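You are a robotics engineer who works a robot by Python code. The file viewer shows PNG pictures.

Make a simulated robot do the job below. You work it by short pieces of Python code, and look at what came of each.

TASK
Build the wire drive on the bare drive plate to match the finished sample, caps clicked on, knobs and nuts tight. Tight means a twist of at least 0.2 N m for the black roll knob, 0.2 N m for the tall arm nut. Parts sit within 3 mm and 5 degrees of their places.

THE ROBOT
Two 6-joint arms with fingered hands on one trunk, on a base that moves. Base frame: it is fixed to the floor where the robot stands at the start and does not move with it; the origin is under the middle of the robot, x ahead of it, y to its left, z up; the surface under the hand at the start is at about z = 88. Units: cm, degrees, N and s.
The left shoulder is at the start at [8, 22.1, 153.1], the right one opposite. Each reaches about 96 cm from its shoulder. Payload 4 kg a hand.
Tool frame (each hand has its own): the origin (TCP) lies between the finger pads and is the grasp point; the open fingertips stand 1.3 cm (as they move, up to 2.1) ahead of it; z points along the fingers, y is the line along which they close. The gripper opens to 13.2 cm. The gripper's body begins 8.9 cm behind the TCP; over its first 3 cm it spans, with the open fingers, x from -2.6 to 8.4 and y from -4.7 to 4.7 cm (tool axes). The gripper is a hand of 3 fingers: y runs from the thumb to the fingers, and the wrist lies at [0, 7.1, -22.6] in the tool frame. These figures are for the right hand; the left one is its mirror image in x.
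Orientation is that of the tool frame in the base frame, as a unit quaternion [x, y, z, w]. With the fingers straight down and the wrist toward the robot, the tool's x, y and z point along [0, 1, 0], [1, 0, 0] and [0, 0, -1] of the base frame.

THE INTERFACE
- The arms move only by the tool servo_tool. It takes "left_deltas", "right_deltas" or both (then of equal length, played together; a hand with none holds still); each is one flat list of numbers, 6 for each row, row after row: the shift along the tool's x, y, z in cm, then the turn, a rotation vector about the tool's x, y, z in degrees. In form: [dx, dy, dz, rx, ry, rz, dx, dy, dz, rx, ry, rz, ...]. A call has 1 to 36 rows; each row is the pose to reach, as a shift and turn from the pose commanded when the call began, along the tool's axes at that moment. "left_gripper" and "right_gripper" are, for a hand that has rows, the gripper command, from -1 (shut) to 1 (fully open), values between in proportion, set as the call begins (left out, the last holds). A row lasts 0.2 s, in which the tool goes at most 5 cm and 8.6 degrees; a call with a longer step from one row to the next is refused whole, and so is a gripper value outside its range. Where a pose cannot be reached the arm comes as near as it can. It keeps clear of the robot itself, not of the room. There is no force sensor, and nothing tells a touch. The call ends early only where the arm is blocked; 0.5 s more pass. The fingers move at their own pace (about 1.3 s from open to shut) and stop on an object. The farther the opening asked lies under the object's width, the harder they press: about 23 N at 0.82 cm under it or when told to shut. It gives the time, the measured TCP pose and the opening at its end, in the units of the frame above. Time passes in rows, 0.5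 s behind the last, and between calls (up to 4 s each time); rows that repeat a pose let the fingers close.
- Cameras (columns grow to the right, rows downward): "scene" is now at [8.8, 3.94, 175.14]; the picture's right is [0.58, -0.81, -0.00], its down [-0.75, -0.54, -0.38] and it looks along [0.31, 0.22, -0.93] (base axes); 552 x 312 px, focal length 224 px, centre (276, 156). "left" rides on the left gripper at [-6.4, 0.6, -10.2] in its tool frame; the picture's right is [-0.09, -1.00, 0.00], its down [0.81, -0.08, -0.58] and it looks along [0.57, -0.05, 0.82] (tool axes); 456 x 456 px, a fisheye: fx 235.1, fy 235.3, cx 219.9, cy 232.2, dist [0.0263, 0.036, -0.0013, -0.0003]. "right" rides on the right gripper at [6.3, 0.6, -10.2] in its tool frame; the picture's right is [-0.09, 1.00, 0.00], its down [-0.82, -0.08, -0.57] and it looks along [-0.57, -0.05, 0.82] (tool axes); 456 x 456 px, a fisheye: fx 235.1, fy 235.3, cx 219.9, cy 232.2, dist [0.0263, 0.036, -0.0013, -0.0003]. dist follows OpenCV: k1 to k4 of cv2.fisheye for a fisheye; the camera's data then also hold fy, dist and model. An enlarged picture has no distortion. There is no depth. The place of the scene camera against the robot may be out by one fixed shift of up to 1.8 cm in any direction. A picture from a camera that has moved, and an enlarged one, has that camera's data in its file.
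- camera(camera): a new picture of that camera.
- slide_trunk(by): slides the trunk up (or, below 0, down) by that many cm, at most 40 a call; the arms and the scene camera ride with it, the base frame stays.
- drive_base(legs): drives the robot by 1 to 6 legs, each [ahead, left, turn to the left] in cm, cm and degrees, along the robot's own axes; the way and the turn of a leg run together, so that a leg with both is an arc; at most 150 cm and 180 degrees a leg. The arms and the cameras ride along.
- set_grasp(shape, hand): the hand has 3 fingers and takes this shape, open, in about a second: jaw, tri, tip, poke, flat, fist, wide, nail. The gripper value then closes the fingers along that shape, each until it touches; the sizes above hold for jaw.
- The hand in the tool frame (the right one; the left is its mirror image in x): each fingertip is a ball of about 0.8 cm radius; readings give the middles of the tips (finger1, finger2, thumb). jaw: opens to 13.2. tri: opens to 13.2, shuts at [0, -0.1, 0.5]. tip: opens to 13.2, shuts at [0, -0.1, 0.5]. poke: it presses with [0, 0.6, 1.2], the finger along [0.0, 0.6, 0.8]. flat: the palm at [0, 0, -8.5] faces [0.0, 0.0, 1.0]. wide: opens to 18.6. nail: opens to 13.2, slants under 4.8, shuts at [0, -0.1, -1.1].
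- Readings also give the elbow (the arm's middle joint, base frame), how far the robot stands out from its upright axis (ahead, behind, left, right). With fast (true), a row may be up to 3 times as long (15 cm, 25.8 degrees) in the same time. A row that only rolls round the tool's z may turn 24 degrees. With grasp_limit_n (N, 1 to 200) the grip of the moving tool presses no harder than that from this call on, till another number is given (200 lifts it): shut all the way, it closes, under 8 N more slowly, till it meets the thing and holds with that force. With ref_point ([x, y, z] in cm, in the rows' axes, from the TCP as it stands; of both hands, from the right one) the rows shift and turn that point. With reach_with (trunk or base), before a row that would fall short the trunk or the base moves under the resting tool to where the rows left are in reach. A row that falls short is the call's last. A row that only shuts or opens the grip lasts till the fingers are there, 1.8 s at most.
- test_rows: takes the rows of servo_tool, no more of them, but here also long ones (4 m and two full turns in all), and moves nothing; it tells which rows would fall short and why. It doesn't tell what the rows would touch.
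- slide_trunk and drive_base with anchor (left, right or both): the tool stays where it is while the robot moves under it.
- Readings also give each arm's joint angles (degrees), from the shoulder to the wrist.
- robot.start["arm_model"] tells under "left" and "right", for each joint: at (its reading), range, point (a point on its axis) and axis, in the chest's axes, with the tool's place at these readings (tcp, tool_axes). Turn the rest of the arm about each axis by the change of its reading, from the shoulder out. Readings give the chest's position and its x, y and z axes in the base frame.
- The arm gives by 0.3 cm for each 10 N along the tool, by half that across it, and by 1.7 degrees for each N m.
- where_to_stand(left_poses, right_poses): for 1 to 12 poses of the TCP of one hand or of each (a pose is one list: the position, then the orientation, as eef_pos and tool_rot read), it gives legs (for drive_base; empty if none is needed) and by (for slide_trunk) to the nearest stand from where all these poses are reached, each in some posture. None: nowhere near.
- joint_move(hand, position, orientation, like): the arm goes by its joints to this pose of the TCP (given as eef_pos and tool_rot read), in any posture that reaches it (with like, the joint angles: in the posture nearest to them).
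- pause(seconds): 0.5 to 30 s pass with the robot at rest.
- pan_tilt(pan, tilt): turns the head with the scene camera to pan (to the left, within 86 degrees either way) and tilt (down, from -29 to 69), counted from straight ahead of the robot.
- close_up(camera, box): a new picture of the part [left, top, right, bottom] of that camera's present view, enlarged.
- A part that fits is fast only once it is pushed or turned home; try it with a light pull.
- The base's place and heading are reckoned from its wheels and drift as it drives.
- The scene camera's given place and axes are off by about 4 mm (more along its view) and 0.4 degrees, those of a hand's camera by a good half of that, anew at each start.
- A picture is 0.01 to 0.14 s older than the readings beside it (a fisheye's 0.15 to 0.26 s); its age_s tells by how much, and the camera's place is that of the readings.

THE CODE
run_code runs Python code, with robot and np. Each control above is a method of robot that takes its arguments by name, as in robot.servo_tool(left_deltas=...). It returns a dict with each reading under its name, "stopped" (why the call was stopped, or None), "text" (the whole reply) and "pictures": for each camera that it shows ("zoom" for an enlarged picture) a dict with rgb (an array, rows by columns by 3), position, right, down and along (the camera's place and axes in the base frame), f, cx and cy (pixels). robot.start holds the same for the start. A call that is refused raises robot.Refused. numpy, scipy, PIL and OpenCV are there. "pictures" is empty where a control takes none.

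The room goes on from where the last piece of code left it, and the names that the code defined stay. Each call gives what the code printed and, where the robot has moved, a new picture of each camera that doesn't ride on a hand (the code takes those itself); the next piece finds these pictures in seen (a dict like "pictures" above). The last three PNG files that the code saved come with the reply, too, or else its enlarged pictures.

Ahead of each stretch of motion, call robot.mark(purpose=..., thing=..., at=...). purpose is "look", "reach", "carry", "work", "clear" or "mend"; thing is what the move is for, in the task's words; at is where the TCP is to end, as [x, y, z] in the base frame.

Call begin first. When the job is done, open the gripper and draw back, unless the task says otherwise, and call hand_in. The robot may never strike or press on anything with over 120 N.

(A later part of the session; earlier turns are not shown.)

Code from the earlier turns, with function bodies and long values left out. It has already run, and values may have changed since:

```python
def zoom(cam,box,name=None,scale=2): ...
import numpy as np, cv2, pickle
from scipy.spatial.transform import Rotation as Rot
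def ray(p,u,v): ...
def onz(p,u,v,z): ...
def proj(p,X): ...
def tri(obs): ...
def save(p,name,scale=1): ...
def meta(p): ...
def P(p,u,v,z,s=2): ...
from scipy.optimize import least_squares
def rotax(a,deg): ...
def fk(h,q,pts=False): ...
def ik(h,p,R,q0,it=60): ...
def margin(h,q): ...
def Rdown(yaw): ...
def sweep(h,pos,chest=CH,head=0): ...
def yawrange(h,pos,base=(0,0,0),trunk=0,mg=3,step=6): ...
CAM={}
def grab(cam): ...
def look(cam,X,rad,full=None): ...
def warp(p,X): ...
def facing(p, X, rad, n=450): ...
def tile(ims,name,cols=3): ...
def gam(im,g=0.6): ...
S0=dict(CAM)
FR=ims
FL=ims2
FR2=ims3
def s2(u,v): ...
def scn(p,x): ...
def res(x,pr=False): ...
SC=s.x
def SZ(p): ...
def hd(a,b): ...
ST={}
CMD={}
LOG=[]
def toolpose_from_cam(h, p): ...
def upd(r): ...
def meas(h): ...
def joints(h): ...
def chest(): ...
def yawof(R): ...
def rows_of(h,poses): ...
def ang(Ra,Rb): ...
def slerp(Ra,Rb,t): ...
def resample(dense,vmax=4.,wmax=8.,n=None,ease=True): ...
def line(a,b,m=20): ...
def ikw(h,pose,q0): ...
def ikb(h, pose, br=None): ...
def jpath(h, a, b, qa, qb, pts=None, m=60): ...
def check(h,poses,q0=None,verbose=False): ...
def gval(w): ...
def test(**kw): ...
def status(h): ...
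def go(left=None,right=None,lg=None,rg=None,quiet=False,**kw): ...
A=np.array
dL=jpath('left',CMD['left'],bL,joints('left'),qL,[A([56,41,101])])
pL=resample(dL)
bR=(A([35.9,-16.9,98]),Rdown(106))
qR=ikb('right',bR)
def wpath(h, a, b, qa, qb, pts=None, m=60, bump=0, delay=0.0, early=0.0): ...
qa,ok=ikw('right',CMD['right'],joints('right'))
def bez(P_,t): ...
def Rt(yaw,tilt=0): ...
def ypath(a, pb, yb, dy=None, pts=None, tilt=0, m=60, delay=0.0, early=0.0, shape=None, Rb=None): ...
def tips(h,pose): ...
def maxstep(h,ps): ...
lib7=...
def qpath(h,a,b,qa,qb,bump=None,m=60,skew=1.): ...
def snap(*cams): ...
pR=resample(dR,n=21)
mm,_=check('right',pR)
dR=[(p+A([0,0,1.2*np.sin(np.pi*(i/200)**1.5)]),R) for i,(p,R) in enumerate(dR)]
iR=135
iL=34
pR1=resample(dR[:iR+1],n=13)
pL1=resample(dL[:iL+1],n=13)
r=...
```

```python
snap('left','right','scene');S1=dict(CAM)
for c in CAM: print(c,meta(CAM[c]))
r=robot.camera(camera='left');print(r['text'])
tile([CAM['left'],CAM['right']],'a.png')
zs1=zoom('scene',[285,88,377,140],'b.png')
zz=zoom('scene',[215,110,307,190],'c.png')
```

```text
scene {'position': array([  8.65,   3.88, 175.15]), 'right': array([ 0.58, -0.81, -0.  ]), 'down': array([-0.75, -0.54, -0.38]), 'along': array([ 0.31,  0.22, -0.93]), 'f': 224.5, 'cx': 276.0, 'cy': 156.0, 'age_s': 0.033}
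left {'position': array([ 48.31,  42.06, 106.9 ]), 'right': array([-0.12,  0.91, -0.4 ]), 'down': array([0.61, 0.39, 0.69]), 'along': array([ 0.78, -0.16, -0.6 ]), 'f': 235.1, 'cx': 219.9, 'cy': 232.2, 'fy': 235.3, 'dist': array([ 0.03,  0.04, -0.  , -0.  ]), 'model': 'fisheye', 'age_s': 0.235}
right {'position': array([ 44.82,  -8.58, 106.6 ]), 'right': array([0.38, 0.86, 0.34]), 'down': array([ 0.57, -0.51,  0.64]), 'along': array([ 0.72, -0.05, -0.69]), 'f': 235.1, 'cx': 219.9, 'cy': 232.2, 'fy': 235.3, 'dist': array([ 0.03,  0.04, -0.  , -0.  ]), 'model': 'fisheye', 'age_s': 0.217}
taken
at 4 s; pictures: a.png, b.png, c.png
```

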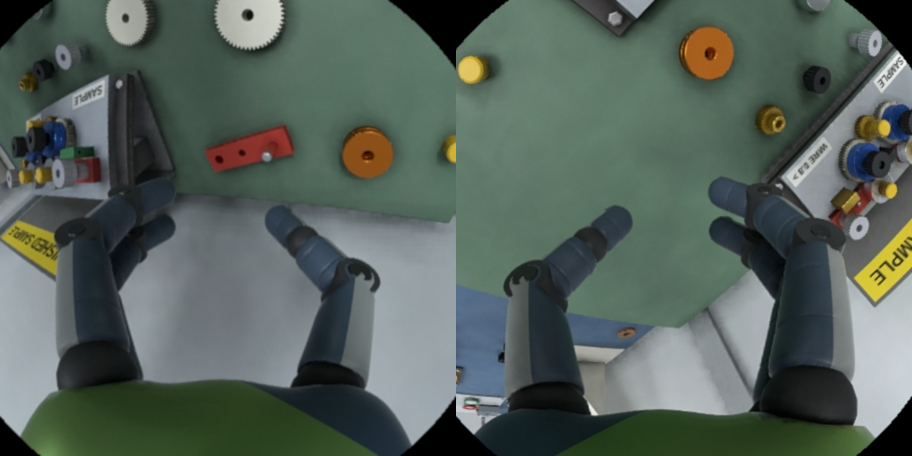

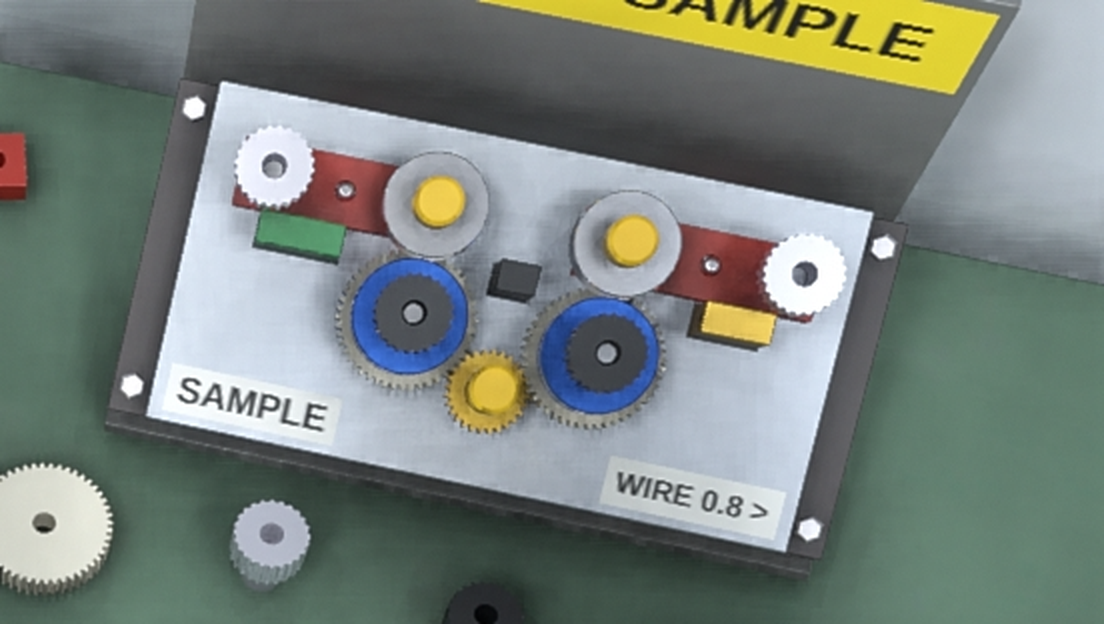

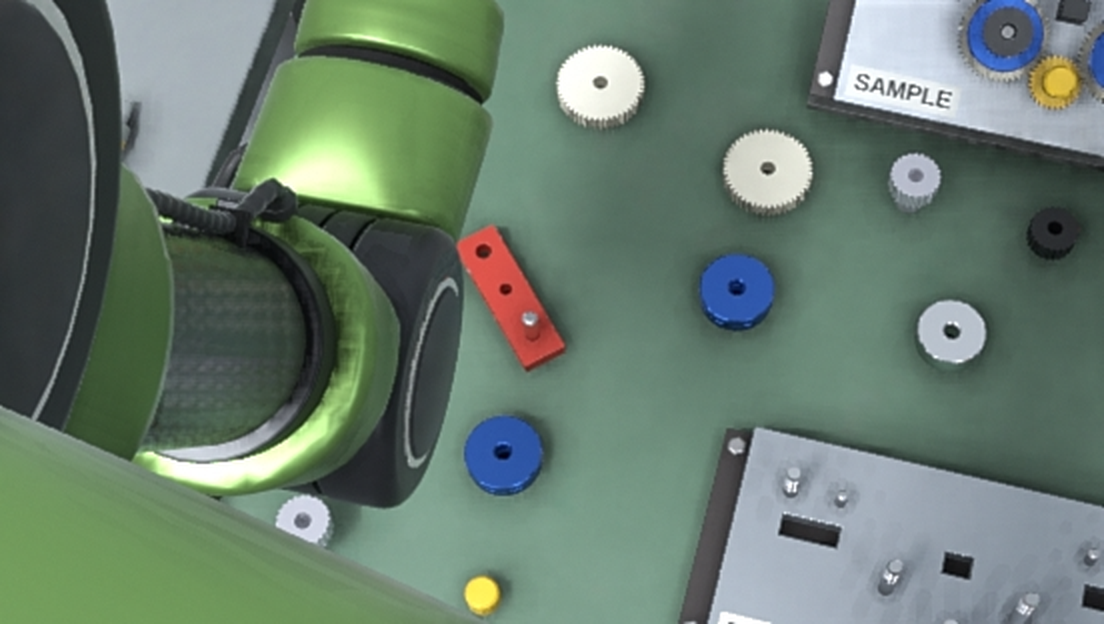

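```python
lib8=r'''
from scipy.ndimage import gaussian_filter1d, gaussian_filter, map_coordinates
def topview(p,X,half,n=300,R=None):
    # rectified on the plane through X; picture right = +x of R (default: base -y), up = +y of R (default: base x)
    ex,ey=(np.array([0,-1.,0]),np.array([1.,0,0])) if R is None else (R[:,0],R[:,1])
    g=np.linspace(-half,half,n)
    im=warp(p,np.asarray(X,float)+g[None,:,None]*ex-g[:,None,None]*ey)
    def topx(Y): d=np.asarray(Y)-X;return np.stack([(d@ex+half)/(2*half)*(n-1),(half-d@ey)/(2*half)*(n-1)],-1)
    def tow(u,v): return np.asarray(X,float)+(u/(n-1)*2*half-half)*ex+(half-v/(n-1)*2*half)*ey
    return im,topx,tow
def sample(p,X,sig=0.7):
    uv=proj(p,X);key=('_f',sig)
    if key not in p: p[key]=np.stack([gaussian_filter(np.sqrt(p['rgb'][...,c].astype(np.float32))*16,sig) for c in range(3)],-1)
    out=np.stack([map_coordinates(p[key][...,c],[uv[...,1],uv[...,0]],order=1,mode='nearest') for c in range(3)],-1)
    H,W=p['rgb'].shape[:2]
    ok=(uv[...,0]>1)&(uv[...,0]<W-2)&(uv[...,1]>1)&(uv[...,1]<H-2)
    return out,ok
def fitcircle(p,X,r0,search=0.5,rtol=0.12,arc=None,band=0.035,R=None,label=''):
    X=np.asarray(X,float);ex,ey=(np.array([0,-1.,0]),np.array([1.,0,0])) if R is None else (R[:,0],R[:,1])
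    half=r0*(1+rtol)+search+.1;st=0.0125 if half<1.6 else 0.02
    n=int(2*half/st)|1;g=np.linspace(-half,half,n);st=g[1]-g[0]
    I,ok=sample(p,X+g[None,:,None]*ex+g[:,None,None]*ey)
    I=gaussian_filter(I,(1.3,1.3,0));gy,gx=np.gradient(I,axis=(0,1))
    th=np.linspace(0,2*np.pi,72,endpoint=False)
    def inarc(th):
        if arc is None: return th
        w=np.outer(np.cos(th),ex)+np.outer(np.sin(th),ey);a=np.degrees(np.arctan2(w[:,1],w[:,0]));m=np.zeros(len(th),bool)
        for c,hw in arc: m|=np.abs((a-c+180)%360-180)<=hw
        return th[m]
    th=inarc(th);k=int(search/st);c=n//2;best=(-1,)
    G=[np.sqrt(np.sqrt(((gx*np.cos(t)+gy*np.sin(t))**2).sum(-1)))*ok for t in th]
    for r in np.arange(r0*(1-rtol),r0*(1+rtol)+1e-6,st):
        acc=np.zeros((2*k+1,2*k+1))
        for t,Gt in zip(th,G):
            i=c+int(round(r*np.sin(t)/st));j=c+int(round(r*np.cos(t)/st));acc+=Gt[i-k:i+k+1,j-k:j+k+1]
        m=np.unravel_index(acc.argmax(),acc.shape)
        if acc[m]>best[0]: best=(acc[m],(m[1]-k)*st,(m[0]-k)*st,r)
    x=np.array(best[1:]);th=inarc(np.linspace(0,2*np.pi,120,endpoint=False))
    for it in range(2):
        dr=np.linspace(-band-.01,band+.01,41)
        pts=x[:2]+(x[2]+dr)[None,:,None]*np.stack([np.cos(th),np.sin(th)],-1)[:,None,:]
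        I,ok=sample(p,X+pts[...,:1]*ex+pts[...,1:]*ey)
        gr=np.sqrt((np.gradient(gaussian_filter1d(I,2.5,axis=1,mode='nearest'),axis=1)**2).sum(-1));gr[:,:4]=0;gr[:,-4:]=0
        j=gr.argmax(1);good=(j>4)&(j<36)&ok.all(1)
        E=pts[np.arange(len(th)),j][good];w=np.sqrt(np.minimum(gr.max(1)[good]/np.median(gr.max(1)[good]),1.5))
        s=least_squares(lambda y:(np.linalg.norm(E-y[:2],axis=1)-y[2])*w,x,loss='cauchy',f_scale=0.006);x=s.x
    e=np.linalg.norm(E-x[:2],axis=1)-x[2];C=X+x[0]*ex+x[1]*ey
    im,topx,_=topview(p,C,x[2]*1.25+.25,300,R);im=gam(im,.7).copy()
    t=np.linspace(0,2*np.pi,36,endpoint=False)
    for u,v in topx(C+x[2]*(np.outer(np.cos(t),ex)+np.outer(np.sin(t),ey))): cv2.circle(im,(int(round(u*8)),int(round(v*8))),8,(255,0,0) if p.get('dot')!='c' else (0,255,255),-1,cv2.LINE_AA,3)
    q=float((np.abs(e)<0.012).sum()/len(th))
    cv2.putText(im,'%s r%.3f q%.2f'%(label,x[2],q),(3,14),0,.5,(0,255,0),1,cv2.LINE_AA)
    return dict(C=C,r=x[2],q=q,im=im)
# ---- calibration store
EXT={c:np.zeros(6) for c in('left','right','scene')}
OB=[]   # observations
def axes(p): 
    M=np.stack([p['right'],p['down'],p['along']],1);U,_,V=np.linalg.svd(M);return U@V
def applyext(pos,M,x): return pos+M@x[:3],M@Rot.from_rotvec(x[3:]).as_matrix()
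def cal(p,cam=None):
    cam=cam or p['cam'];q={k:v for k,v in p.items()}
    if 'raw' not in q: q['raw']=(np.array(p['position'],float),axes(p))
    pos,M=applyext(*q['raw'],EXT[cam]);q['cam']=cam
    q['position']=pos;q['right'],q['down'],q['along']=M.T
    return q
def see(cam,X,rad):
    z=look(cam,X,rad,full=cal(CAM[cam],cam));return cal(z,cam)
def addobs(p,name,C,r=None,w=1.):
    d=axes(p).T@(C-p['position']);D=np.linalg.norm(d)
    key=(p['cam'],)+tuple(np.round(p['raw'][0],2))
    OB[:]=[o for o in OB if not(o['key']==key and o['name']==name)]
    OB.append(dict(key=key,cam=p['cam'],raw=p['raw'],name=name,d=d/D,a=None if r is None else r/D,w=w))
FEAT={}
def circ(cam,name,X=None,r0=None,search=.4,add=True,rtol=.1,p=None,**kw):
    if X is None: X=FEAT[name][:3]
    if r0 is None: r0=FEAT[name][3]
    if p is None: p=see(cam,X,r0*1.3+search+.4)
    f=fitcircle(p,X,r0,search,rtol,label=cam[0]+':'+name,**kw);f['p']=p
    if name not in FEAT: FEAT[name]=np.r_[f['C'],f['r']]
    if add: addobs(p,name,f['C'],f['r'])
    print(cam,name,f['C'],'r %.3f q %.2f'%(f['r'],f['q']))
    return f
def drop(cam,name):
    key=(cam,)+tuple(np.round(CAM[cam]['position'],2));OB[:]=[o for o in OB if not(o['key']==key and o['name']==name)]
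'''
open('lib8.py','w').write(lib8); exec(lib8)
M0=axes(S0['scene']);EXT['scene']=np.r_[M0.T@SC[:3],M0.T@SC[3:]]
F=[]
for n,X,r in [('armA_h1',(59.57,38.36,88.8),.33),('armA_h2',(61.21,36.3,88.8),.43),('gearB',(48.17,36.7,88.8),.43),('gearA',(49.16,25.78,88.8),.43)]:
    F.append(circ('left',n,X,r,search=.7,rtol=.15))
for n,X,r in [('orangeA',(48.43,-.05,89.5),.5),('knobA',(54.41,10.62,90.2),.42),('nutA',(52.21,18.33,91.1),.42),('capC',(40.7,-14.2,89.6),.75)]:
    F.append(circ('right',n,X,r,search=.8,rtol=.15))
for n in ('armA_h1','armA_h2','gearB','gearA','orangeA','knobA','nutA'):
    F.append(circ('scene',n,search=.6,rtol=.15,band=.06))
tile([f['im'] for f in F],'a.png',4)
```

```text
left armA_h1 [59.83 37.83 88.8 ] r 0.351 q 0.89
left armA_h2 [61.4  35.76 88.8 ] r 0.443 q 0.86
left gearB [48.51 36.14 88.8 ] r 0.435 q 1.00
left gearA [49.48 25.27 88.8 ] r 0.435 q 1.00
right orangeA [48.51 -0.52 89.5 ] r 0.432 q 0.93
right knobA [54.44 10.06 90.2 ] r 0.428 q 1.00
right nutA [52.29 17.81 91.1 ] r 0.427 q 0.63
right capC [ 41.07 -14.72  89.6 ] r 0.836 q 0.82
scene armA_h1 [59.37 38.25 88.8 ] r 0.342 q 0.80
scene armA_h2 [60.95 36.16 88.8 ] r 0.434 q 0.75
scene gearB [48.04 36.6  88.8 ] r 0.422 q 0.93
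scene gearA [49.05 25.7  88.8 ] r 0.421 q 0.79
scene orangeA [48.47 -0.12 89.5 ] r 0.425 q 0.58
scene knobA [54.43 10.59 90.2 ] r 0.412 q 0.71
scene nutA [52.27 18.32 91.1 ] r 0.429 q 0.88
at 4 s; pictures: a.png
```

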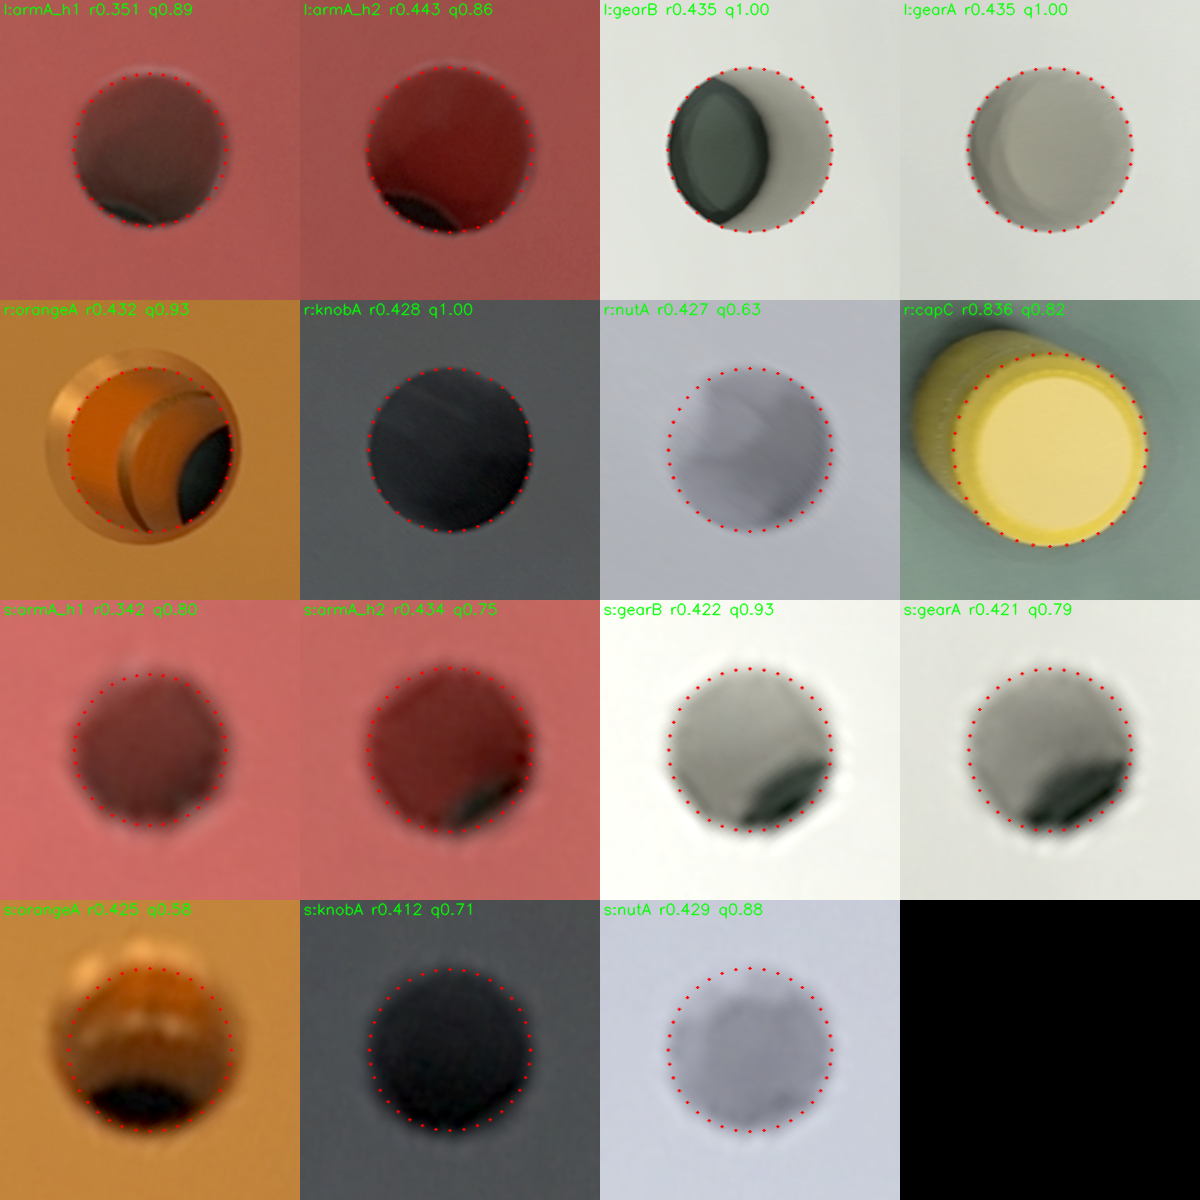

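```python
lib9=r'''
from scipy.sparse import lil_matrix
NOISE={}
def bundle(sp=0.04,sr=0.06,verbose=True,names=None):
    cnt={}
    for o in OB: cnt.setdefault(o['name'],set()).add(o['key'])
    nm=[n for n in cnt if len(cnt[n])>=2];ob=[o for o in OB if o['name'] in nm]
    keys=sorted({o['key'] for o in ob});cams=['left','right','scene']
    i_k=18;i_p=18+6*len(keys)
    x0=np.r_[np.concatenate([EXT[c] for c in cams]),np.concatenate([NOISE.get(k,np.zeros(6)) for k in keys]),np.concatenate([FEAT[n][:4] for n in nm])]
    ci=np.array([cams.index(o['cam']) for o in ob]);ki=np.array([keys.index(o['key']) for o in ob]);pi=np.array([nm.index(o['name']) for o in ob])
    pos=np.array([o['raw'][0] for o in ob]);M=np.array([o['raw'][1] for o in ob]);d=np.array([o['d'] for o in ob])
    a=np.array([o['a'] or 0 for o in ob]);w=np.array([o['w'] for o in ob])
    sig=np.where(ci==2,0.00025,0.0005)/w
    pri=np.r_[np.tile(np.r_[[.2]*3,[np.radians(.25)]*3],2),[1.]*3,[np.radians(.4)]*3,np.tile(np.r_[[sp]*3,[np.radians(sr)]*3],len(keys))]
    rad0=np.array([FEAT[n][3] for n in nm])
    def f(x,full=False):
        E=x[:18].reshape(3,6)[ci];N=x[i_k:i_p].reshape(-1,6)[ki];Pn=x[i_p:].reshape(-1,4);Pp=Pn[pi]
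        c=pos+np.einsum('nij,nj->ni',M,E[:,:3])+N[:,:3]
        Mc=Rot.from_rotvec(N[:,3:]).as_matrix()@M@Rot.from_rotvec(E[:,3:]).as_matrix()
        v=np.einsum('nji,nj->ni',Mc,Pp[:,:3]-c);D=np.linalg.norm(v,axis=1);e=v/D[:,None]-d
        ra=np.where(a>0,(a*D-Pp[:,3]),0)
        if full: return np.linalg.norm(e,axis=1)*D,ra
        return np.r_[(e/sig[:,None]).ravel(),ra/np.where(ci==2,.03,.008),x[:i_p]/pri,(Pn[:,3]-rad0)/1.]
    s=least_squares(f,x0,loss='soft_l1',f_scale=2.,x_scale='jac',max_nfev=60);x=s.x
    for i,c in enumerate(cams): EXT[c]=x[6*i:6*i+6]
    for i,k in enumerate(keys): NOISE[k]=x[i_k+6*i:i_k+6*i+6]
    for i,n in enumerate(nm): FEAT[n]=x[i_p+4*i:i_p+4*i+4]
    cov=np.linalg.pinv(s.jac.T@s.jac);sd=np.sqrt(np.diag(cov))
    if verbose:
        with np.printoptions(precision=3):
            print('cost',round(s.cost,1),'obs',len(ob))
            for i,c in enumerate(cams): print(c,EXT[c][:3],np.degrees(EXT[c][3:]),'sd',sd[6*i:6*i+3],np.degrees(sd[6*i+3:6*i+6]))
            for k in keys[:]:
                if verbose>1: print('  ',k[0],np.array(k[1:]),NOISE[k][:3],np.degrees(NOISE[k][3:]))
            e,ra=f(x,True)
            for i,n in enumerate(nm):
                if names is None or n in names: print('  ',n,FEAT[n],'sd',sd[i_p+4*i:i_p+4*i+3],'res',np.round(e[pi==i],3))
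    return s
def old(full,cam,fac,name,X,r0,search=.6,rtol=.12,**kw):
    f=fitcircle(fac,X,r0,search,rtol,label=cam[0]+':'+name,**kw)
    p=dict(meta(full));p['cam']=cam;p['raw']=(np.array(full['position'],float),axes(full))
    if name not in FEAT: FEAT[name]=np.r_[f['C'],f['r']]
    addobs(p,name,f['C'],f['r']);print(cam,name,f['C'],round(f['r'],3),round(f['q'],2));return f
'''
open('lib9.py','w').write(lib9); exec(lib9)
drop('right','capC');drop('scene','orangeA');drop('right','orangeA');FEAT.pop('orangeA');FEAT.pop('capC')
F=[]
F.append(old(S0['left'],'left',FL[1],'gearB',(48.2,36.6,88.8),.43))
F.append(old(S0['left'],'left',FL[2],'armA_h1',(59.5,38.2,88.8),.345))
F.append(old(S0['left'],'left',FL[2],'armA_h2',(61.1,36.2,88.8),.435))
F.append(old(S0['right'],'right',FR[0],'nutA',(52.2,18.3,91.1),.43))
F.append(old(S0['right'],'right',FR[1],'knobA',(54.4,10.6,90.2),.43))
F.append(old(S0['right'],'right',FR[4],'orangeA',(48.4,0,89.6),1.9,rtol=.04))
F.append(circ('right','orangeA',(48.5,-.5,89.6),1.9,rtol=.04))
F.append(old(S0['right'],'right',FR2[5],'pinion',(56.4,4.3,89.8),.52,search=.8))
F.append(circ('right','pinion',(56.4,3.8,89.8),.52,search=.6))
F.append(circ('left','nutA',(52.6,17.8,91.1),.43,search=.7))
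F.append(circ('left','knobA',(54.8,10.1,90.2),.43,search=.7))
F.append(circ('right','capC',(41.07,-14.72,89.6),.67,search=.2))
tile([f['im'] for f in F],'a.png',4)
```

```text
left gearB [48.24 36.63 88.8 ] 0.417 1.0
left armA_h1 [59.51 38.29 88.8 ] 0.337 0.91
left armA_h2 [61.07 36.23 88.8 ] 0.438 0.97
right nutA [52.12 18.4  91.1 ] 0.435 1.0
right knobA [54.36 10.62 90.2 ] 0.431 1.0
right orangeA [48.35 -0.16 89.6 ] 1.955 0.99
right orangeA [48.48 -0.59 89.6 ] r 1.968 q 0.78
right pinion [56.59  4.2  89.8 ] 0.53 1.0
right pinion [56.95  4.11 89.8 ] r 0.442 q 0.93
left nutA [52.74 18.41 91.1 ] r 0.428 q 0.99
left knobA [55.41  9.39 90.2 ] r 0.398 q 0.35
right capC [ 40.99 -14.8   89.6 ] r 0.720 q 0.50
at 4 s; pictures: a.png
```

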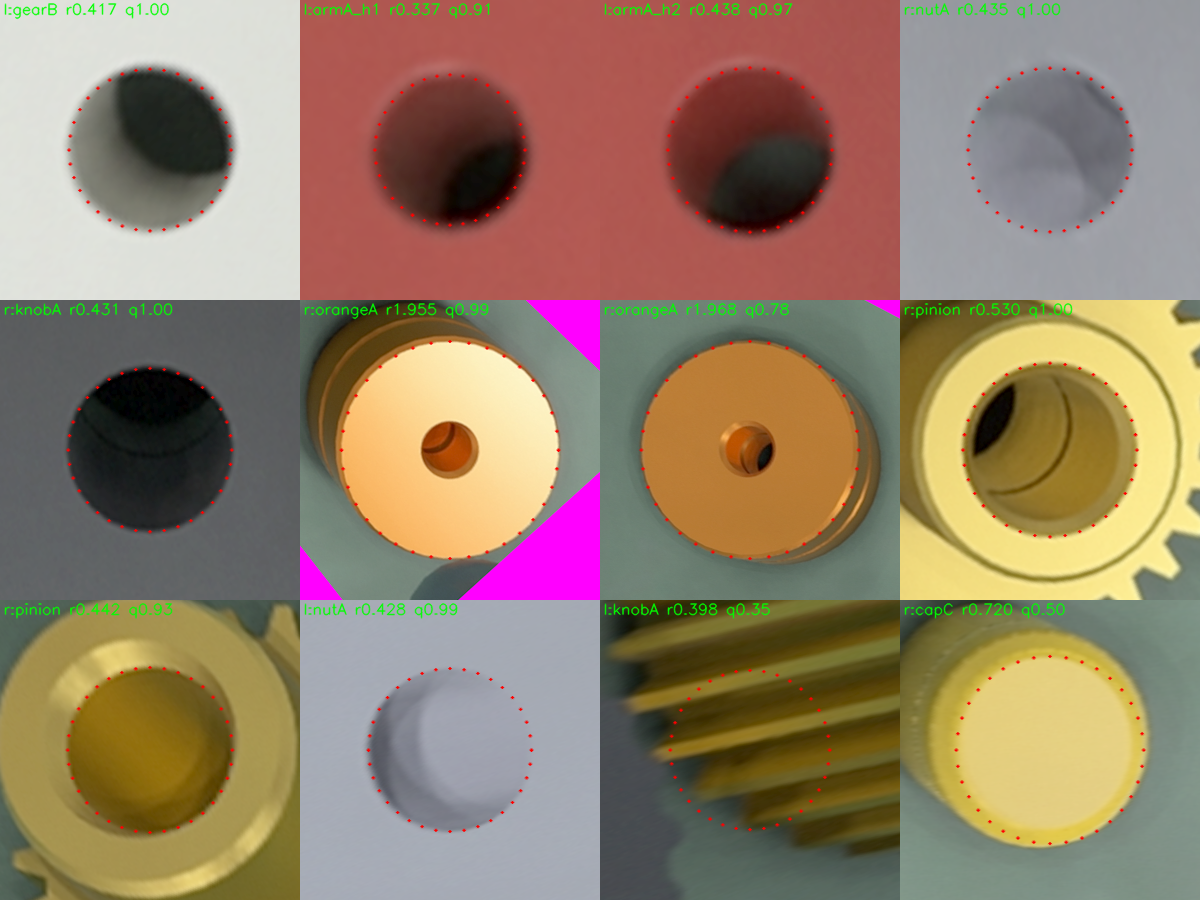

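```python
drop('left','knobA');drop('right','capC');FEAT.pop('capC')
F=[circ('right','pinion',(56.85,4.17,89.8),.535,search=.1,rtol=.03),circ('left','knobA',(54.9,10.9,90.2),.43,search=.45,rtol=.05),circ('right','capC',(41.04,-14.77,89.6),.66,search=.08,rtol=.03),
   circ('scene','orangeA',(48.43,-.05,89.6),1.95,search=.3,rtol=.03)]
tile([f['im'] for f in F],'a.png',4)
s=bundle(verbose=2)
```

```text
right pinion [56.83  4.06 89.8 ] r 0.561 q 0.42
left knobA [54.85 11.02 90.2 ] r 0.419 q 1.00
right capC [ 41.04 -14.76  89.6 ] r 0.665 q 0.86
scene orangeA [48.43 -0.1  89.6 ] r 1.993 q 0.76
cost 23.2 obs 24
left [ 0.021 -0.054 -0.406] [ 0.051  0.112 -0.179] sd [0.1   0.114 0.136] [0.205 0.165 0.149]
right [ 0.216 -0.094  0.275] [-0.065  0.295  0.024] sd [0.075 0.133 0.137] [0.208 0.148 0.11 ]
scene [ 0.698  0.892 -0.422] [-0.089 -0.05  -0.134] sd [0.526 0.407 0.31 ] [0.23  0.305 0.151]
   left [ 48.31  42.06 106.9 ] [ 0.004  0.014 -0.026] [0.003 0.004 0.015]
   left [ 53.57  32.22 108.26] [ 0.008 -0.013  0.034] [-0.004 -0.008 -0.006]
   right [ 44.82  -8.58 106.6 ] [-0.006  0.012  0.012] [ 0.015 -0.004  0.002]
   right [ 59.97  10.57 108.77] [-0.006 -0.011 -0.02 ] [-0.007  0.003  0.008]
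   scene [  8.65   3.88 175.15] [-0.001 -0.002  0.   ] [-0.001  0.002  0.003]
   armA_h1 [59.411 37.933 89.024  0.343] sd [0.049 0.047 0.169] res [0.003 0.003 0.003]
   armA_h2 [60.985 35.871 89.011  0.44 ] sd [0.051 0.047 0.17 ] res [0.    0.012 0.002]
   gearB [48.139 36.223 89.056  0.424] sd [0.058 0.054 0.162] res [0.002 0.016 0.003]
   gearA [49.138 25.394 89.059  0.432] sd [0.052 0.06  0.149] res [0.    0.002]
   knobA [54.703 10.458 90.058  0.428] sd [0.049 0.06  0.153] res [0.018 0.025 0.011 0.004]
   nutA [52.503 18.108 91.041  0.43 ] sd [0.052 0.061 0.149] res [0.002 0.006 0.002 0.002]
   orangeA [48.752 -0.261 89.415  1.961] sd [0.057 0.073 0.159] res [0.007 0.005 0.018]
   pinion [56.951  4.204 89.931  0.536] sd [0.049 0.063 0.156] res [0.017 0.026]
at 4 s; pictures: a.png
```

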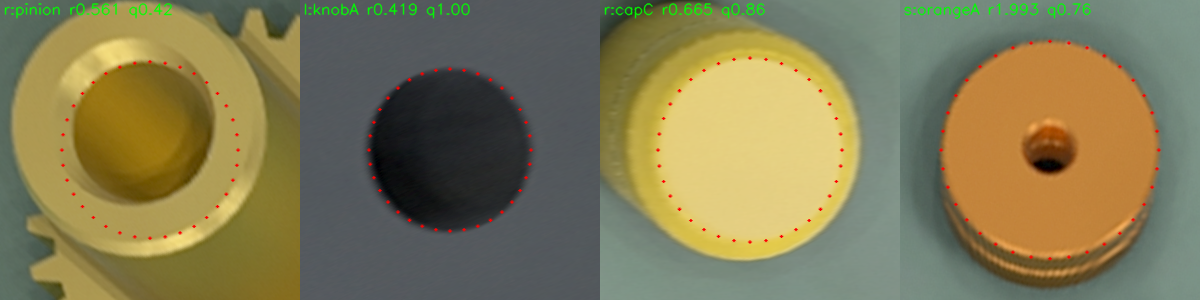

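```python
F=[circ('right','pinion',(56.98,4.1,89.9),.535,search=.15,rtol=.02)]
def toolR(h):
    return meas(h)
def fingerview(h,x,name=None):
    p,R=meas(h);c=cal(CAM[h],h)
    X=p+R@A([x,0,-3.5]);Rv=np.stack([R[:,1],-R[:,2],R[:,0]],1)
    im,topx,_=topview(c,X,8,640,Rv);im=gam(im,.6).copy()
    for k in range(-8,9):
        a=topx(p+R@A([x,k,-11]));b=topx(p+R@A([x,k,4]));cv2.line(im,tuple(a.astype(int)),tuple(b.astype(int)),(255,255,0) if k else (255,0,0),1)
        a=topx(p+R@A([x,-8,k-4]));b=topx(p+R@A([x,8,k-4]));cv2.line(im,tuple(a.astype(int)),tuple(b.astype(int)),(255,255,0) if k!=4 else (255,0,0),1)
    for t in ST[h+'_fingertips']:
        if abs(t[0]-x)<.5: cv2.circle(im,tuple(topx(p+R@A(t)).astype(int)),32,(0,255,0),1)
    return im
tile([fingerview('left',0),fingerview('left',-1.15),fingerview('right',0),fingerview('right',1.2)],'a.png',2)
tile([F[0]['im']],'b.png')
```

```text
right pinion [56.96  4.18 89.9 ] r 0.556 q 0.44
at 4 s; pictures: a.png, b.png
```

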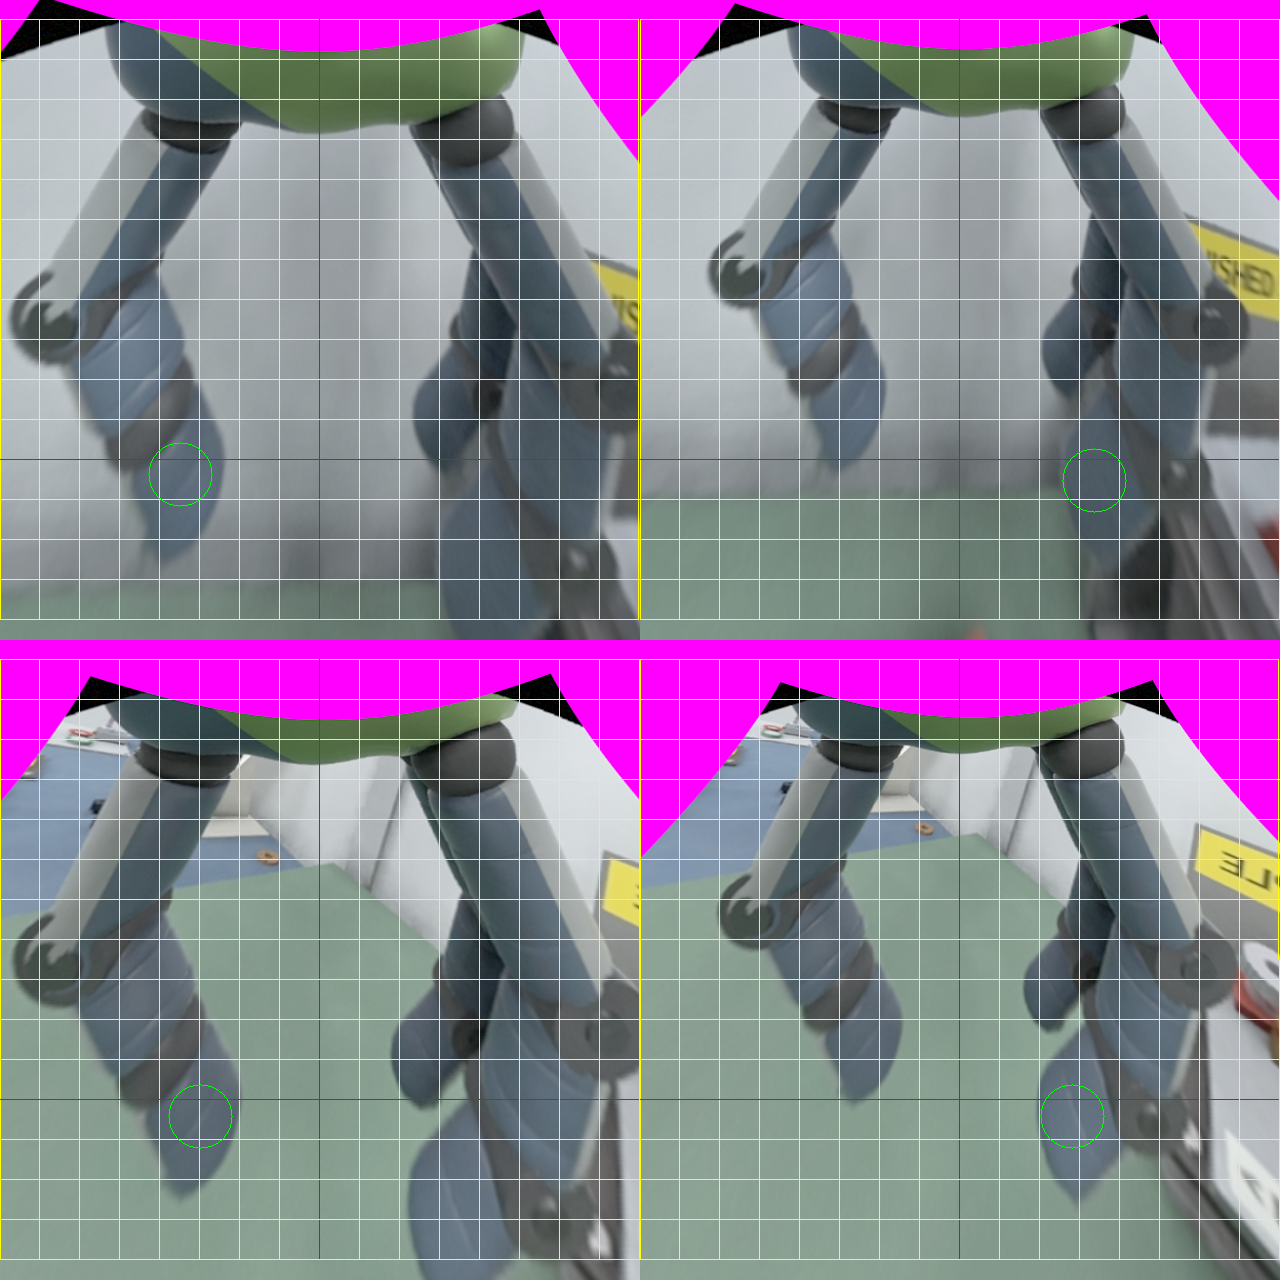

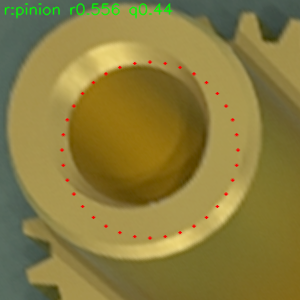

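```python
F=[circ('right','pinion',(57.04,4.27,89.9),.535,search=.06,rtol=.015)]
if F[0]['q']<.6: drop('right','pinion')
def U(deg): return A([np.cos(np.radians(deg)),np.sin(np.radians(deg)),0])
h1=FEAT['armA_h1'][:3];h2=FEAT['armA_h2'][:3];thA=hd(h2,h1);print(thA)
bL2=(A([h1[0],h1[1],94.0]),Rdown(thA+90))
def retarget(dense,b):
    n=len(dense)-1;dp=b[0]-dense[-1][0];dRm=b[1]@dense[-1][1].T
    return [(p+dp*i/n,slerp(np.eye(3),dRm,i/n)@R) for i,(p,R) in enumerate(dense)]
pL2=resample(retarget(dL[iL:],bL2),n=12);pR2=resample(retarget(dR[iR:],(A([36.2,-17.1,97]),Rdown(106))),n=12)
print(maxstep('left',pL2),maxstep('right',pR2),check('left',pL2)[0],check('right',pR2)[0])
r=go(left=pL2,right=pR2)
print(ST['left_fingertips'],ST['right_fingertips'])
```

```text
right pinion [57.12  4.33 89.9 ] r 0.523 q 0.86
127.35080793631764
(np.float64(0.66), np.float64(6.03)) (np.float64(1.89), np.float64(3.95)) 19.227861171049028 4.908729077071257
left t 7.1 pos [59.46 37.96 94.08] yaw 217.3 err [0.05 0.03 0.08] rot err [ 0.1  -0.05 -0.07] w 5.01 q [14, 14, 0, 81, -18, -58, -152] chest z 153.04
right t 7.1 pos [ 35.98 -17.15  97.12] yaw 106.1 err [-0.22 -0.05  0.12] rot err [-0.21 -0.15  0.1 ] w 3.97 q [-24, -15, 0, 118, -41, -105, -92] chest z 153.04
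[[-1.12, 3.37, 0.54], [1.22, 3.32, 0.62], [0.0, -3.47, 0.37]] [[1.22, 2.82, 0.43], [-1.13, 2.71, 0.46], [0.04, -2.97, 0.44]]
at 7 s; pictures: scene, 095_zoom.png
```

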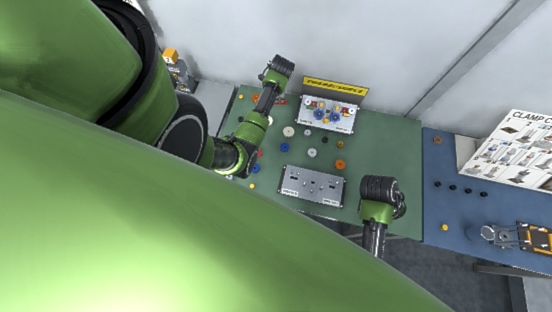

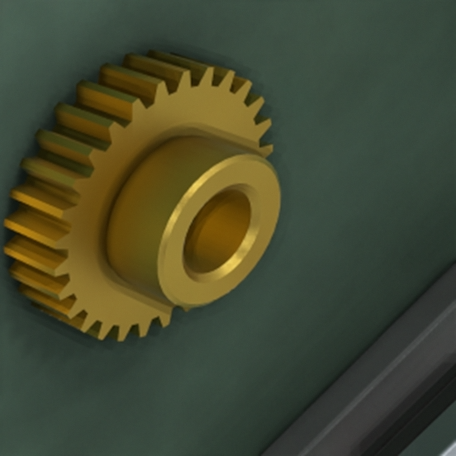

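```python
snap('left','right','scene');S2=dict(CAM)
for c in ('left','right'):
    p,R=meas(c);print(c,R.T@(CAM[c]['position']-p),CAM[c]['age_s'])
tile([CAM['left'],CAM['right']],'a.png')
zz=zoom('scene',[195,85,315,195],'c.png')
```

```text
left [ -6.23   0.7  -10.3 ] 0.219
right [  6.32   0.54 -10.14] 0.201
at 7 s; pictures: a.png, c.png
```

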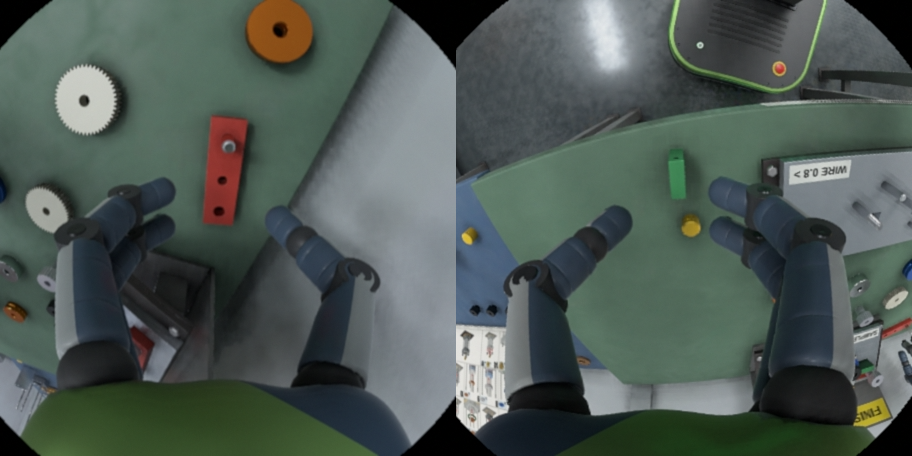

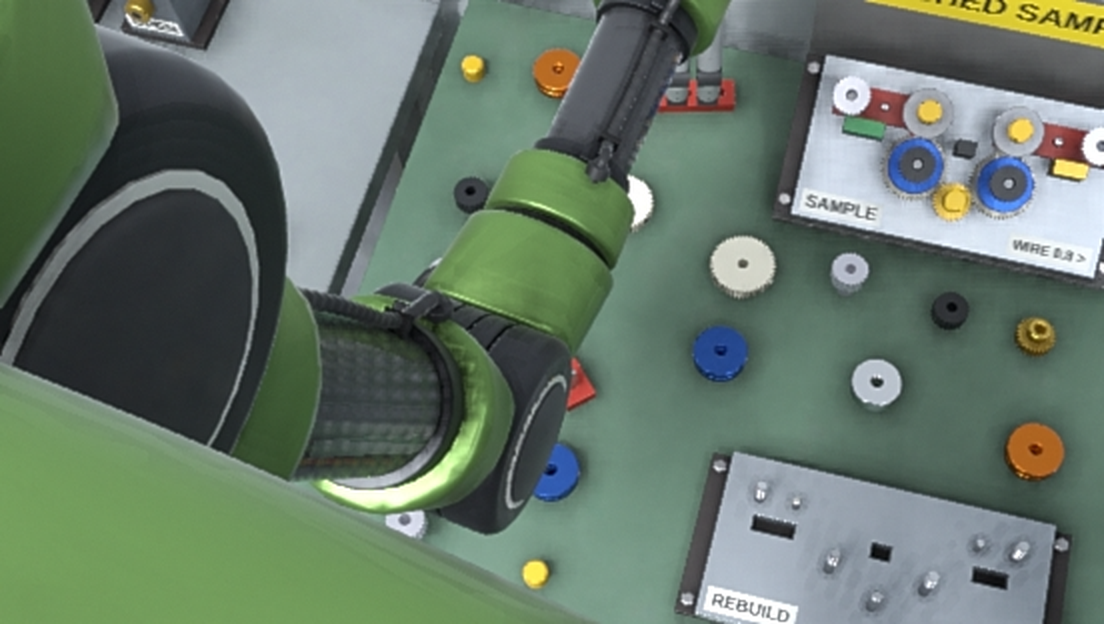

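```python
for S,L in zip((S0,S1,S2),LOG):
    for c in('left','right'):
        p=A(L[c+'_eef_pos']);R=Rot.from_quat(L[c+'_tool_rot']).as_matrix()
        with np.printoptions(precision=4): print(c,R.T@(S[c]['position']-p),np.degrees(Rot.from_matrix(R.T@axes(S[c])).as_rotvec()),S[c]['position'])
print({k:v for k,v in seen['scene'].items() if k!='rgb'},CAM['scene']['position'])
r=robot.camera(camera='left');print([k for k in r])
F=[]
for n in('armA_h1','armA_h2','gearB','gearA'): F.append(circ('left',n,search=.3,rtol=.05))
F.append(circ('left','orangeB',(55.3,47.5,89.4),1.96,search=1.5,rtol=.03))
F.append(circ('right','capC',(41.1,-14.4,89.5),.665,search=.4,rtol=.03))
F.append(circ('scene','orangeB',FEAT['orangeB'][:3],1.96,search=.3,rtol=.03,add=False))
F.append(circ('scene','gearA',search=.3,rtol=.05));F.append(circ('scene','nutA',search=.3,rtol=.05));F.append(circ('scene','knobA',search=.3,rtol=.05))
tile([f['im'] for f in F],'a.png',4)
```

```text
left [ -6.384    0.7201 -10.229 ] [-26.4771  29.1888 -92.0754] [ 53.57  32.22 108.26]
right [  6.53     0.5411 -10.2116] [-26.6972 -29.0563  92.0485] [ 59.97  10.57 108.77]
left [ -6.3843   0.7178 -10.2647] [-26.5059  29.0888 -92.009 ] [ 48.31  42.06 106.9 ]
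right [  6.3628   0.5942 -10.1043] [-26.4112 -29.0967  91.9353] [ 44.82  -8.58 106.6 ]
left [ -6.2265   0.7031 -10.2958] [-26.4092  29.0116 -92.199 ] [ 55.12  42.47 104.38]
right [  6.3233   0.5371 -10.1414] [-26.5742 -29.0752  91.9241] [ 29.73 -18.35 107.25]
{'position': array([  8.56,   3.82, 175.16]), 'right': array([ 0.58, -0.81, -0.  ]), 'down': array([-0.75, -0.54, -0.38]), 'along': array([ 0.31,  0.22, -0.93]), 'f': 224.5, 'cx': 276.0, 'cy': 156.0, 'age_s': 0.05} [  8.56   3.82 175.16]
['stopped', 'text', 'taken', 'pictures']
left armA_h1 [59.5  38.12 89.02] r 0.349 q 0.89
left armA_h2 [61.06 36.08 89.01] r 0.444 q 0.87
left gearB [48.3  36.39 89.06] r 0.429 q 1.00
left gearA [49.35 25.73 89.06] r 0.427 q 1.00
left orangeB [55.05 47.77 89.4 ] r 1.975 q 0.90
right capC [ 41.44 -14.41  89.5 ] r 0.707 q 0.56
scene orangeB [54.94 47.67 89.4 ] r 1.988 q 0.62
scene gearA [49.14 25.4  89.06] r 0.420 q 0.82
scene nutA [52.51 18.12 91.04] r 0.426 q 0.86
scene knobA [54.71 10.44 90.06] r 0.412 q 0.86
at 7 s; pictures: a.png
```

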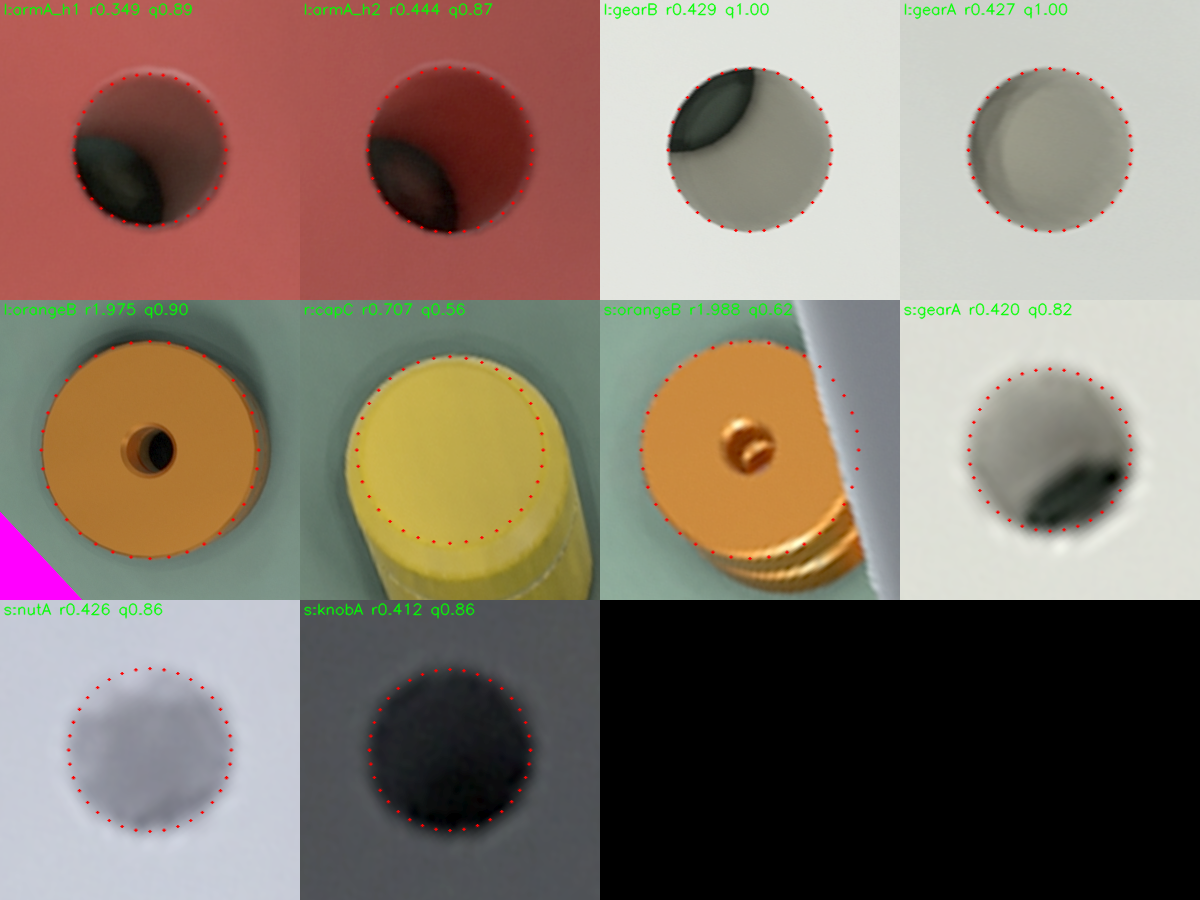

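```python
F=[circ('right','capC',(41.42,-14.42,89.5),.66,search=.03,rtol=.01,band=.025)]
tile([f['im'] for f in F],'a.png',4)
s=bundle(verbose=2)
s=bundle(sp=.008,sr=.02,verbose=2)
```

```text
right capC [ 41.44 -14.41  89.5 ] r 0.707 q 0.67
cost 25.0 obs 33
left [-0.037 -0.004 -0.57 ] [-0.212 -0.022 -0.113] sd [0.067 0.077 0.117] [0.135 0.119 0.1  ]
right [0.274 0.021 0.198] [0.045 0.168 0.03 ] sd [0.069 0.112 0.118] [0.196 0.132 0.089]
scene [ 0.596  1.057 -0.614] [ 0.027 -0.003 -0.139] sd [0.464 0.39  0.258] [0.219 0.267 0.124]
   left [ 48.31  42.06 106.9 ] [ 0.011  0.052 -0.069] [0.037 0.017 0.044]
   left [ 53.57  32.22 108.26] [ 0.026 -0.015  0.01 ] [-0.009 -0.02  -0.007]
   left [ 55.12  42.47 104.38] [-0.028 -0.025  0.054] [-0.036  0.011 -0.03 ]
   right [ 29.73 -18.35 107.25] [ 0.003 -0.004 -0.012] [-0.004  0.003 -0.002]
   right [ 44.82  -8.58 106.6 ] [-0.009  0.018  0.008] [0.019 0.003 0.019]
   right [ 59.97  10.57 108.77] [-0.002 -0.017  0.001] [-0.017  0.007 -0.005]
   scene [  8.56   3.82 175.16] [ 0.     0.    -0.001] [-0.     0.001  0.   ]
   scene [  8.65   3.88 175.15] [-0.001 -0.002  0.002] [-0.001 -0.003  0.003]
   armA_h1 [59.444 37.968 89.153  0.347] sd [0.042 0.036 0.135] res [0.001 0.006 0.002 0.001]
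   armA_h2 [61.018 35.902 89.14   0.443] sd [0.044 0.036 0.136] res [0.006 0.009 0.    0.005]
   gearB [48.145 36.259 89.156  0.428] sd [0.051 0.041 0.127] res [0.001 0.014 0.    0.003]
   gearA [49.147 25.417 89.144  0.432] sd [0.047 0.049 0.124] res [0.002 0.003 0.002 0.001]
   knobA [54.709 10.445 90.159  0.429] sd [0.044 0.054 0.128] res [0.005 0.017 0.006 0.007 0.006]
   nutA [52.509 18.124 91.142  0.431] sd [0.048 0.053 0.125] res [0.003 0.002 0.002 0.006 0.006]
   orangeA [48.74  -0.274 89.543  1.961] sd [0.046 0.066 0.135] res [0.003 0.    0.015]
   pinion [56.996  4.209 90.174  0.517] sd [0.04  0.059 0.13 ] res [0.003 0.005]
   capC [ 41.357 -14.428  89.741   0.68 ] sd [0.049 0.053 0.22 ] res [0. 0.]
cost 52.2 obs 33
left [-0.131  0.066 -0.855] [-0.598 -0.046 -0.155] sd [0.038 0.04  0.065] [0.101 0.088 0.083]
right [ 0.237  0.206 -0.137] [-0.244  0.299  0.087] sd [0.049 0.074 0.089] [0.201 0.105 0.054]
scene [ 0.613  1.204 -1.085] [ 0.137 -0.001 -0.253] sd [0.447 0.369 0.187] [0.207 0.257 0.106]
   left [ 48.31  42.06 106.9 ] [-0.     0.014 -0.02 ] [0.053 0.015 0.01 ]
   left [ 53.57  32.22 108.26] [ 0.008 -0.001  0.001] [-0.001 -0.021  0.   ]
   left [ 55.12  42.47 104.38] [-0.004 -0.008  0.012] [-0.022  0.007 -0.008]
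   right [ 29.73 -18.35 107.25] [ 0.003 -0.005  0.001] [-0.009 -0.007 -0.008]
   right [ 44.82  -8.58 106.6 ] [-0.006  0.012 -0.   ] [0.02  0.009 0.007]
   right [ 59.97  10.57 108.77] [-0.001 -0.008  0.001] [-0.014  0.002  0.008]
   scene [  8.56   3.82 175.16] [ 0.  0. -0.] [ 0.002 -0.001  0.001]
   scene [  8.65   3.88 175.15] [-0. -0.  0.] [-0.002  0.001 -0.   ]
   armA_h1 [59.365 37.952 89.541  0.345] sd [0.022 0.014 0.086] res [0.011 0.006 0.006 0.004]
   armA_h2 [60.934 35.894 89.537  0.441] sd [0.026 0.016 0.087] res [0.022 0.026 0.006 0.012]
   gearB [48.1   36.218 89.443  0.428] sd [0.031 0.023 0.075] res [0.015 0.042 0.009 0.018]
   gearA [49.113 25.379 89.459  0.432] sd [0.028 0.035 0.075] res [0.003 0.005 0.002 0.004]
   knobA [54.706 10.395 90.483  0.429] sd [0.03  0.03  0.081] res [0.011 0.024 0.011 0.008 0.011]
   nutA [52.497 18.083 91.46   0.431] sd [0.034 0.036 0.077] res [0.006 0.015 0.011 0.021 0.006]
   orangeA [48.704 -0.376 89.867  1.967] sd [0.029 0.037 0.09 ] res [0.003 0.004 0.038]
   pinion [56.997  4.137 90.502  0.519] sd [0.023 0.029 0.085] res [0.001 0.001]
   capC [ 41.344 -14.441  90.297   0.673] sd [0.028 0.028 0.14 ] res [0.008 0.012]
at 7 s; pictures: a.png
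```

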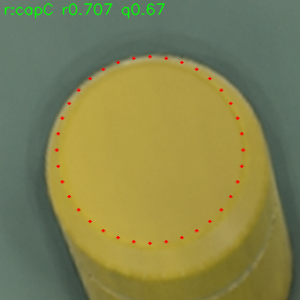

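```python
# nominal mount (camera in the tool frame), mean over the stops so far
MOUNT={}
for c in('left','right'):
    ps=[];Rs=[]
    for S,L in zip((S0,S1,S2),LOG):
        p=A(L[c+'_eef_pos']);R=Rot.from_quat(L[c+'_tool_rot']).as_matrix();ps.append(R.T@(S[c]['position']-p));Rs.append(R.T@axes(S[c]))
    MOUNT[c]=(np.mean(ps,0),Rot.from_matrix(Rs).mean().as_matrix());print(c,MOUNT[c][0],'\n',np.round(MOUNT[c][1].T,3))
def intool(p,c):
    q=dict(p);q['position']=MOUNT[c][0];q['right'],q['down'],q['along']=MOUNT[c][1].T;return q
def tipviews(c,pics,w):
    out=[]
    for nm,T in(('f+',(1.2,w/2+.8,.5)),('f-',(-1.2,w/2+.8,.5)),('th',(0,-w/2-.88,.42))):
        T=A(T)
        if pics is None:
            p=look(c,T,1.8,full=intool(CAM[c],c))
        else: p=pics
        p=intool(p,c);d=T-p['position'];D=np.linalg.norm(d);d/=D
        a=MOUNT[c][1][:,0];a=a-(a@d)*d;a/=np.linalg.norm(a);b=np.cross(d,a);g=np.linspace(-1.5,1.5,300)
        fac=dict(rgb=warp(p,T+g[None,:,None]*a+g[:,None,None]*b),position=p['position'],right=a,down=b,along=d,f=D*299/3,cx=149.5,cy=149.5,T=T,nm=nm)
        out.append(fac)
    return out
TV={('left',0):tipviews('left',S0['left'],13.2),('left',1):tipviews('left',None,5.0),('right',0):tipviews('right',S0['right'],13.2),('right',1):tipviews('right',None,3.97)}
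ims=[]
for k,v in TV.items():
    for f in v:
        im=gam(f,.6).copy();cv2.circle(im,(150,150),80,(255,0,0),1);ims.append(im)
tile(ims,'a.png',3)
```

```text
left [ -6.33   0.71 -10.26] 
 [[-0.09 -1.   -0.  ]
 [ 0.81 -0.08 -0.57]
 [ 0.57 -0.05  0.82]]
right [  6.41   0.56 -10.15] 
 [[-0.09  1.   -0.  ]
 [-0.81 -0.07 -0.57]
 [-0.57 -0.05  0.82]]
at 7 s; pictures: a.png
```

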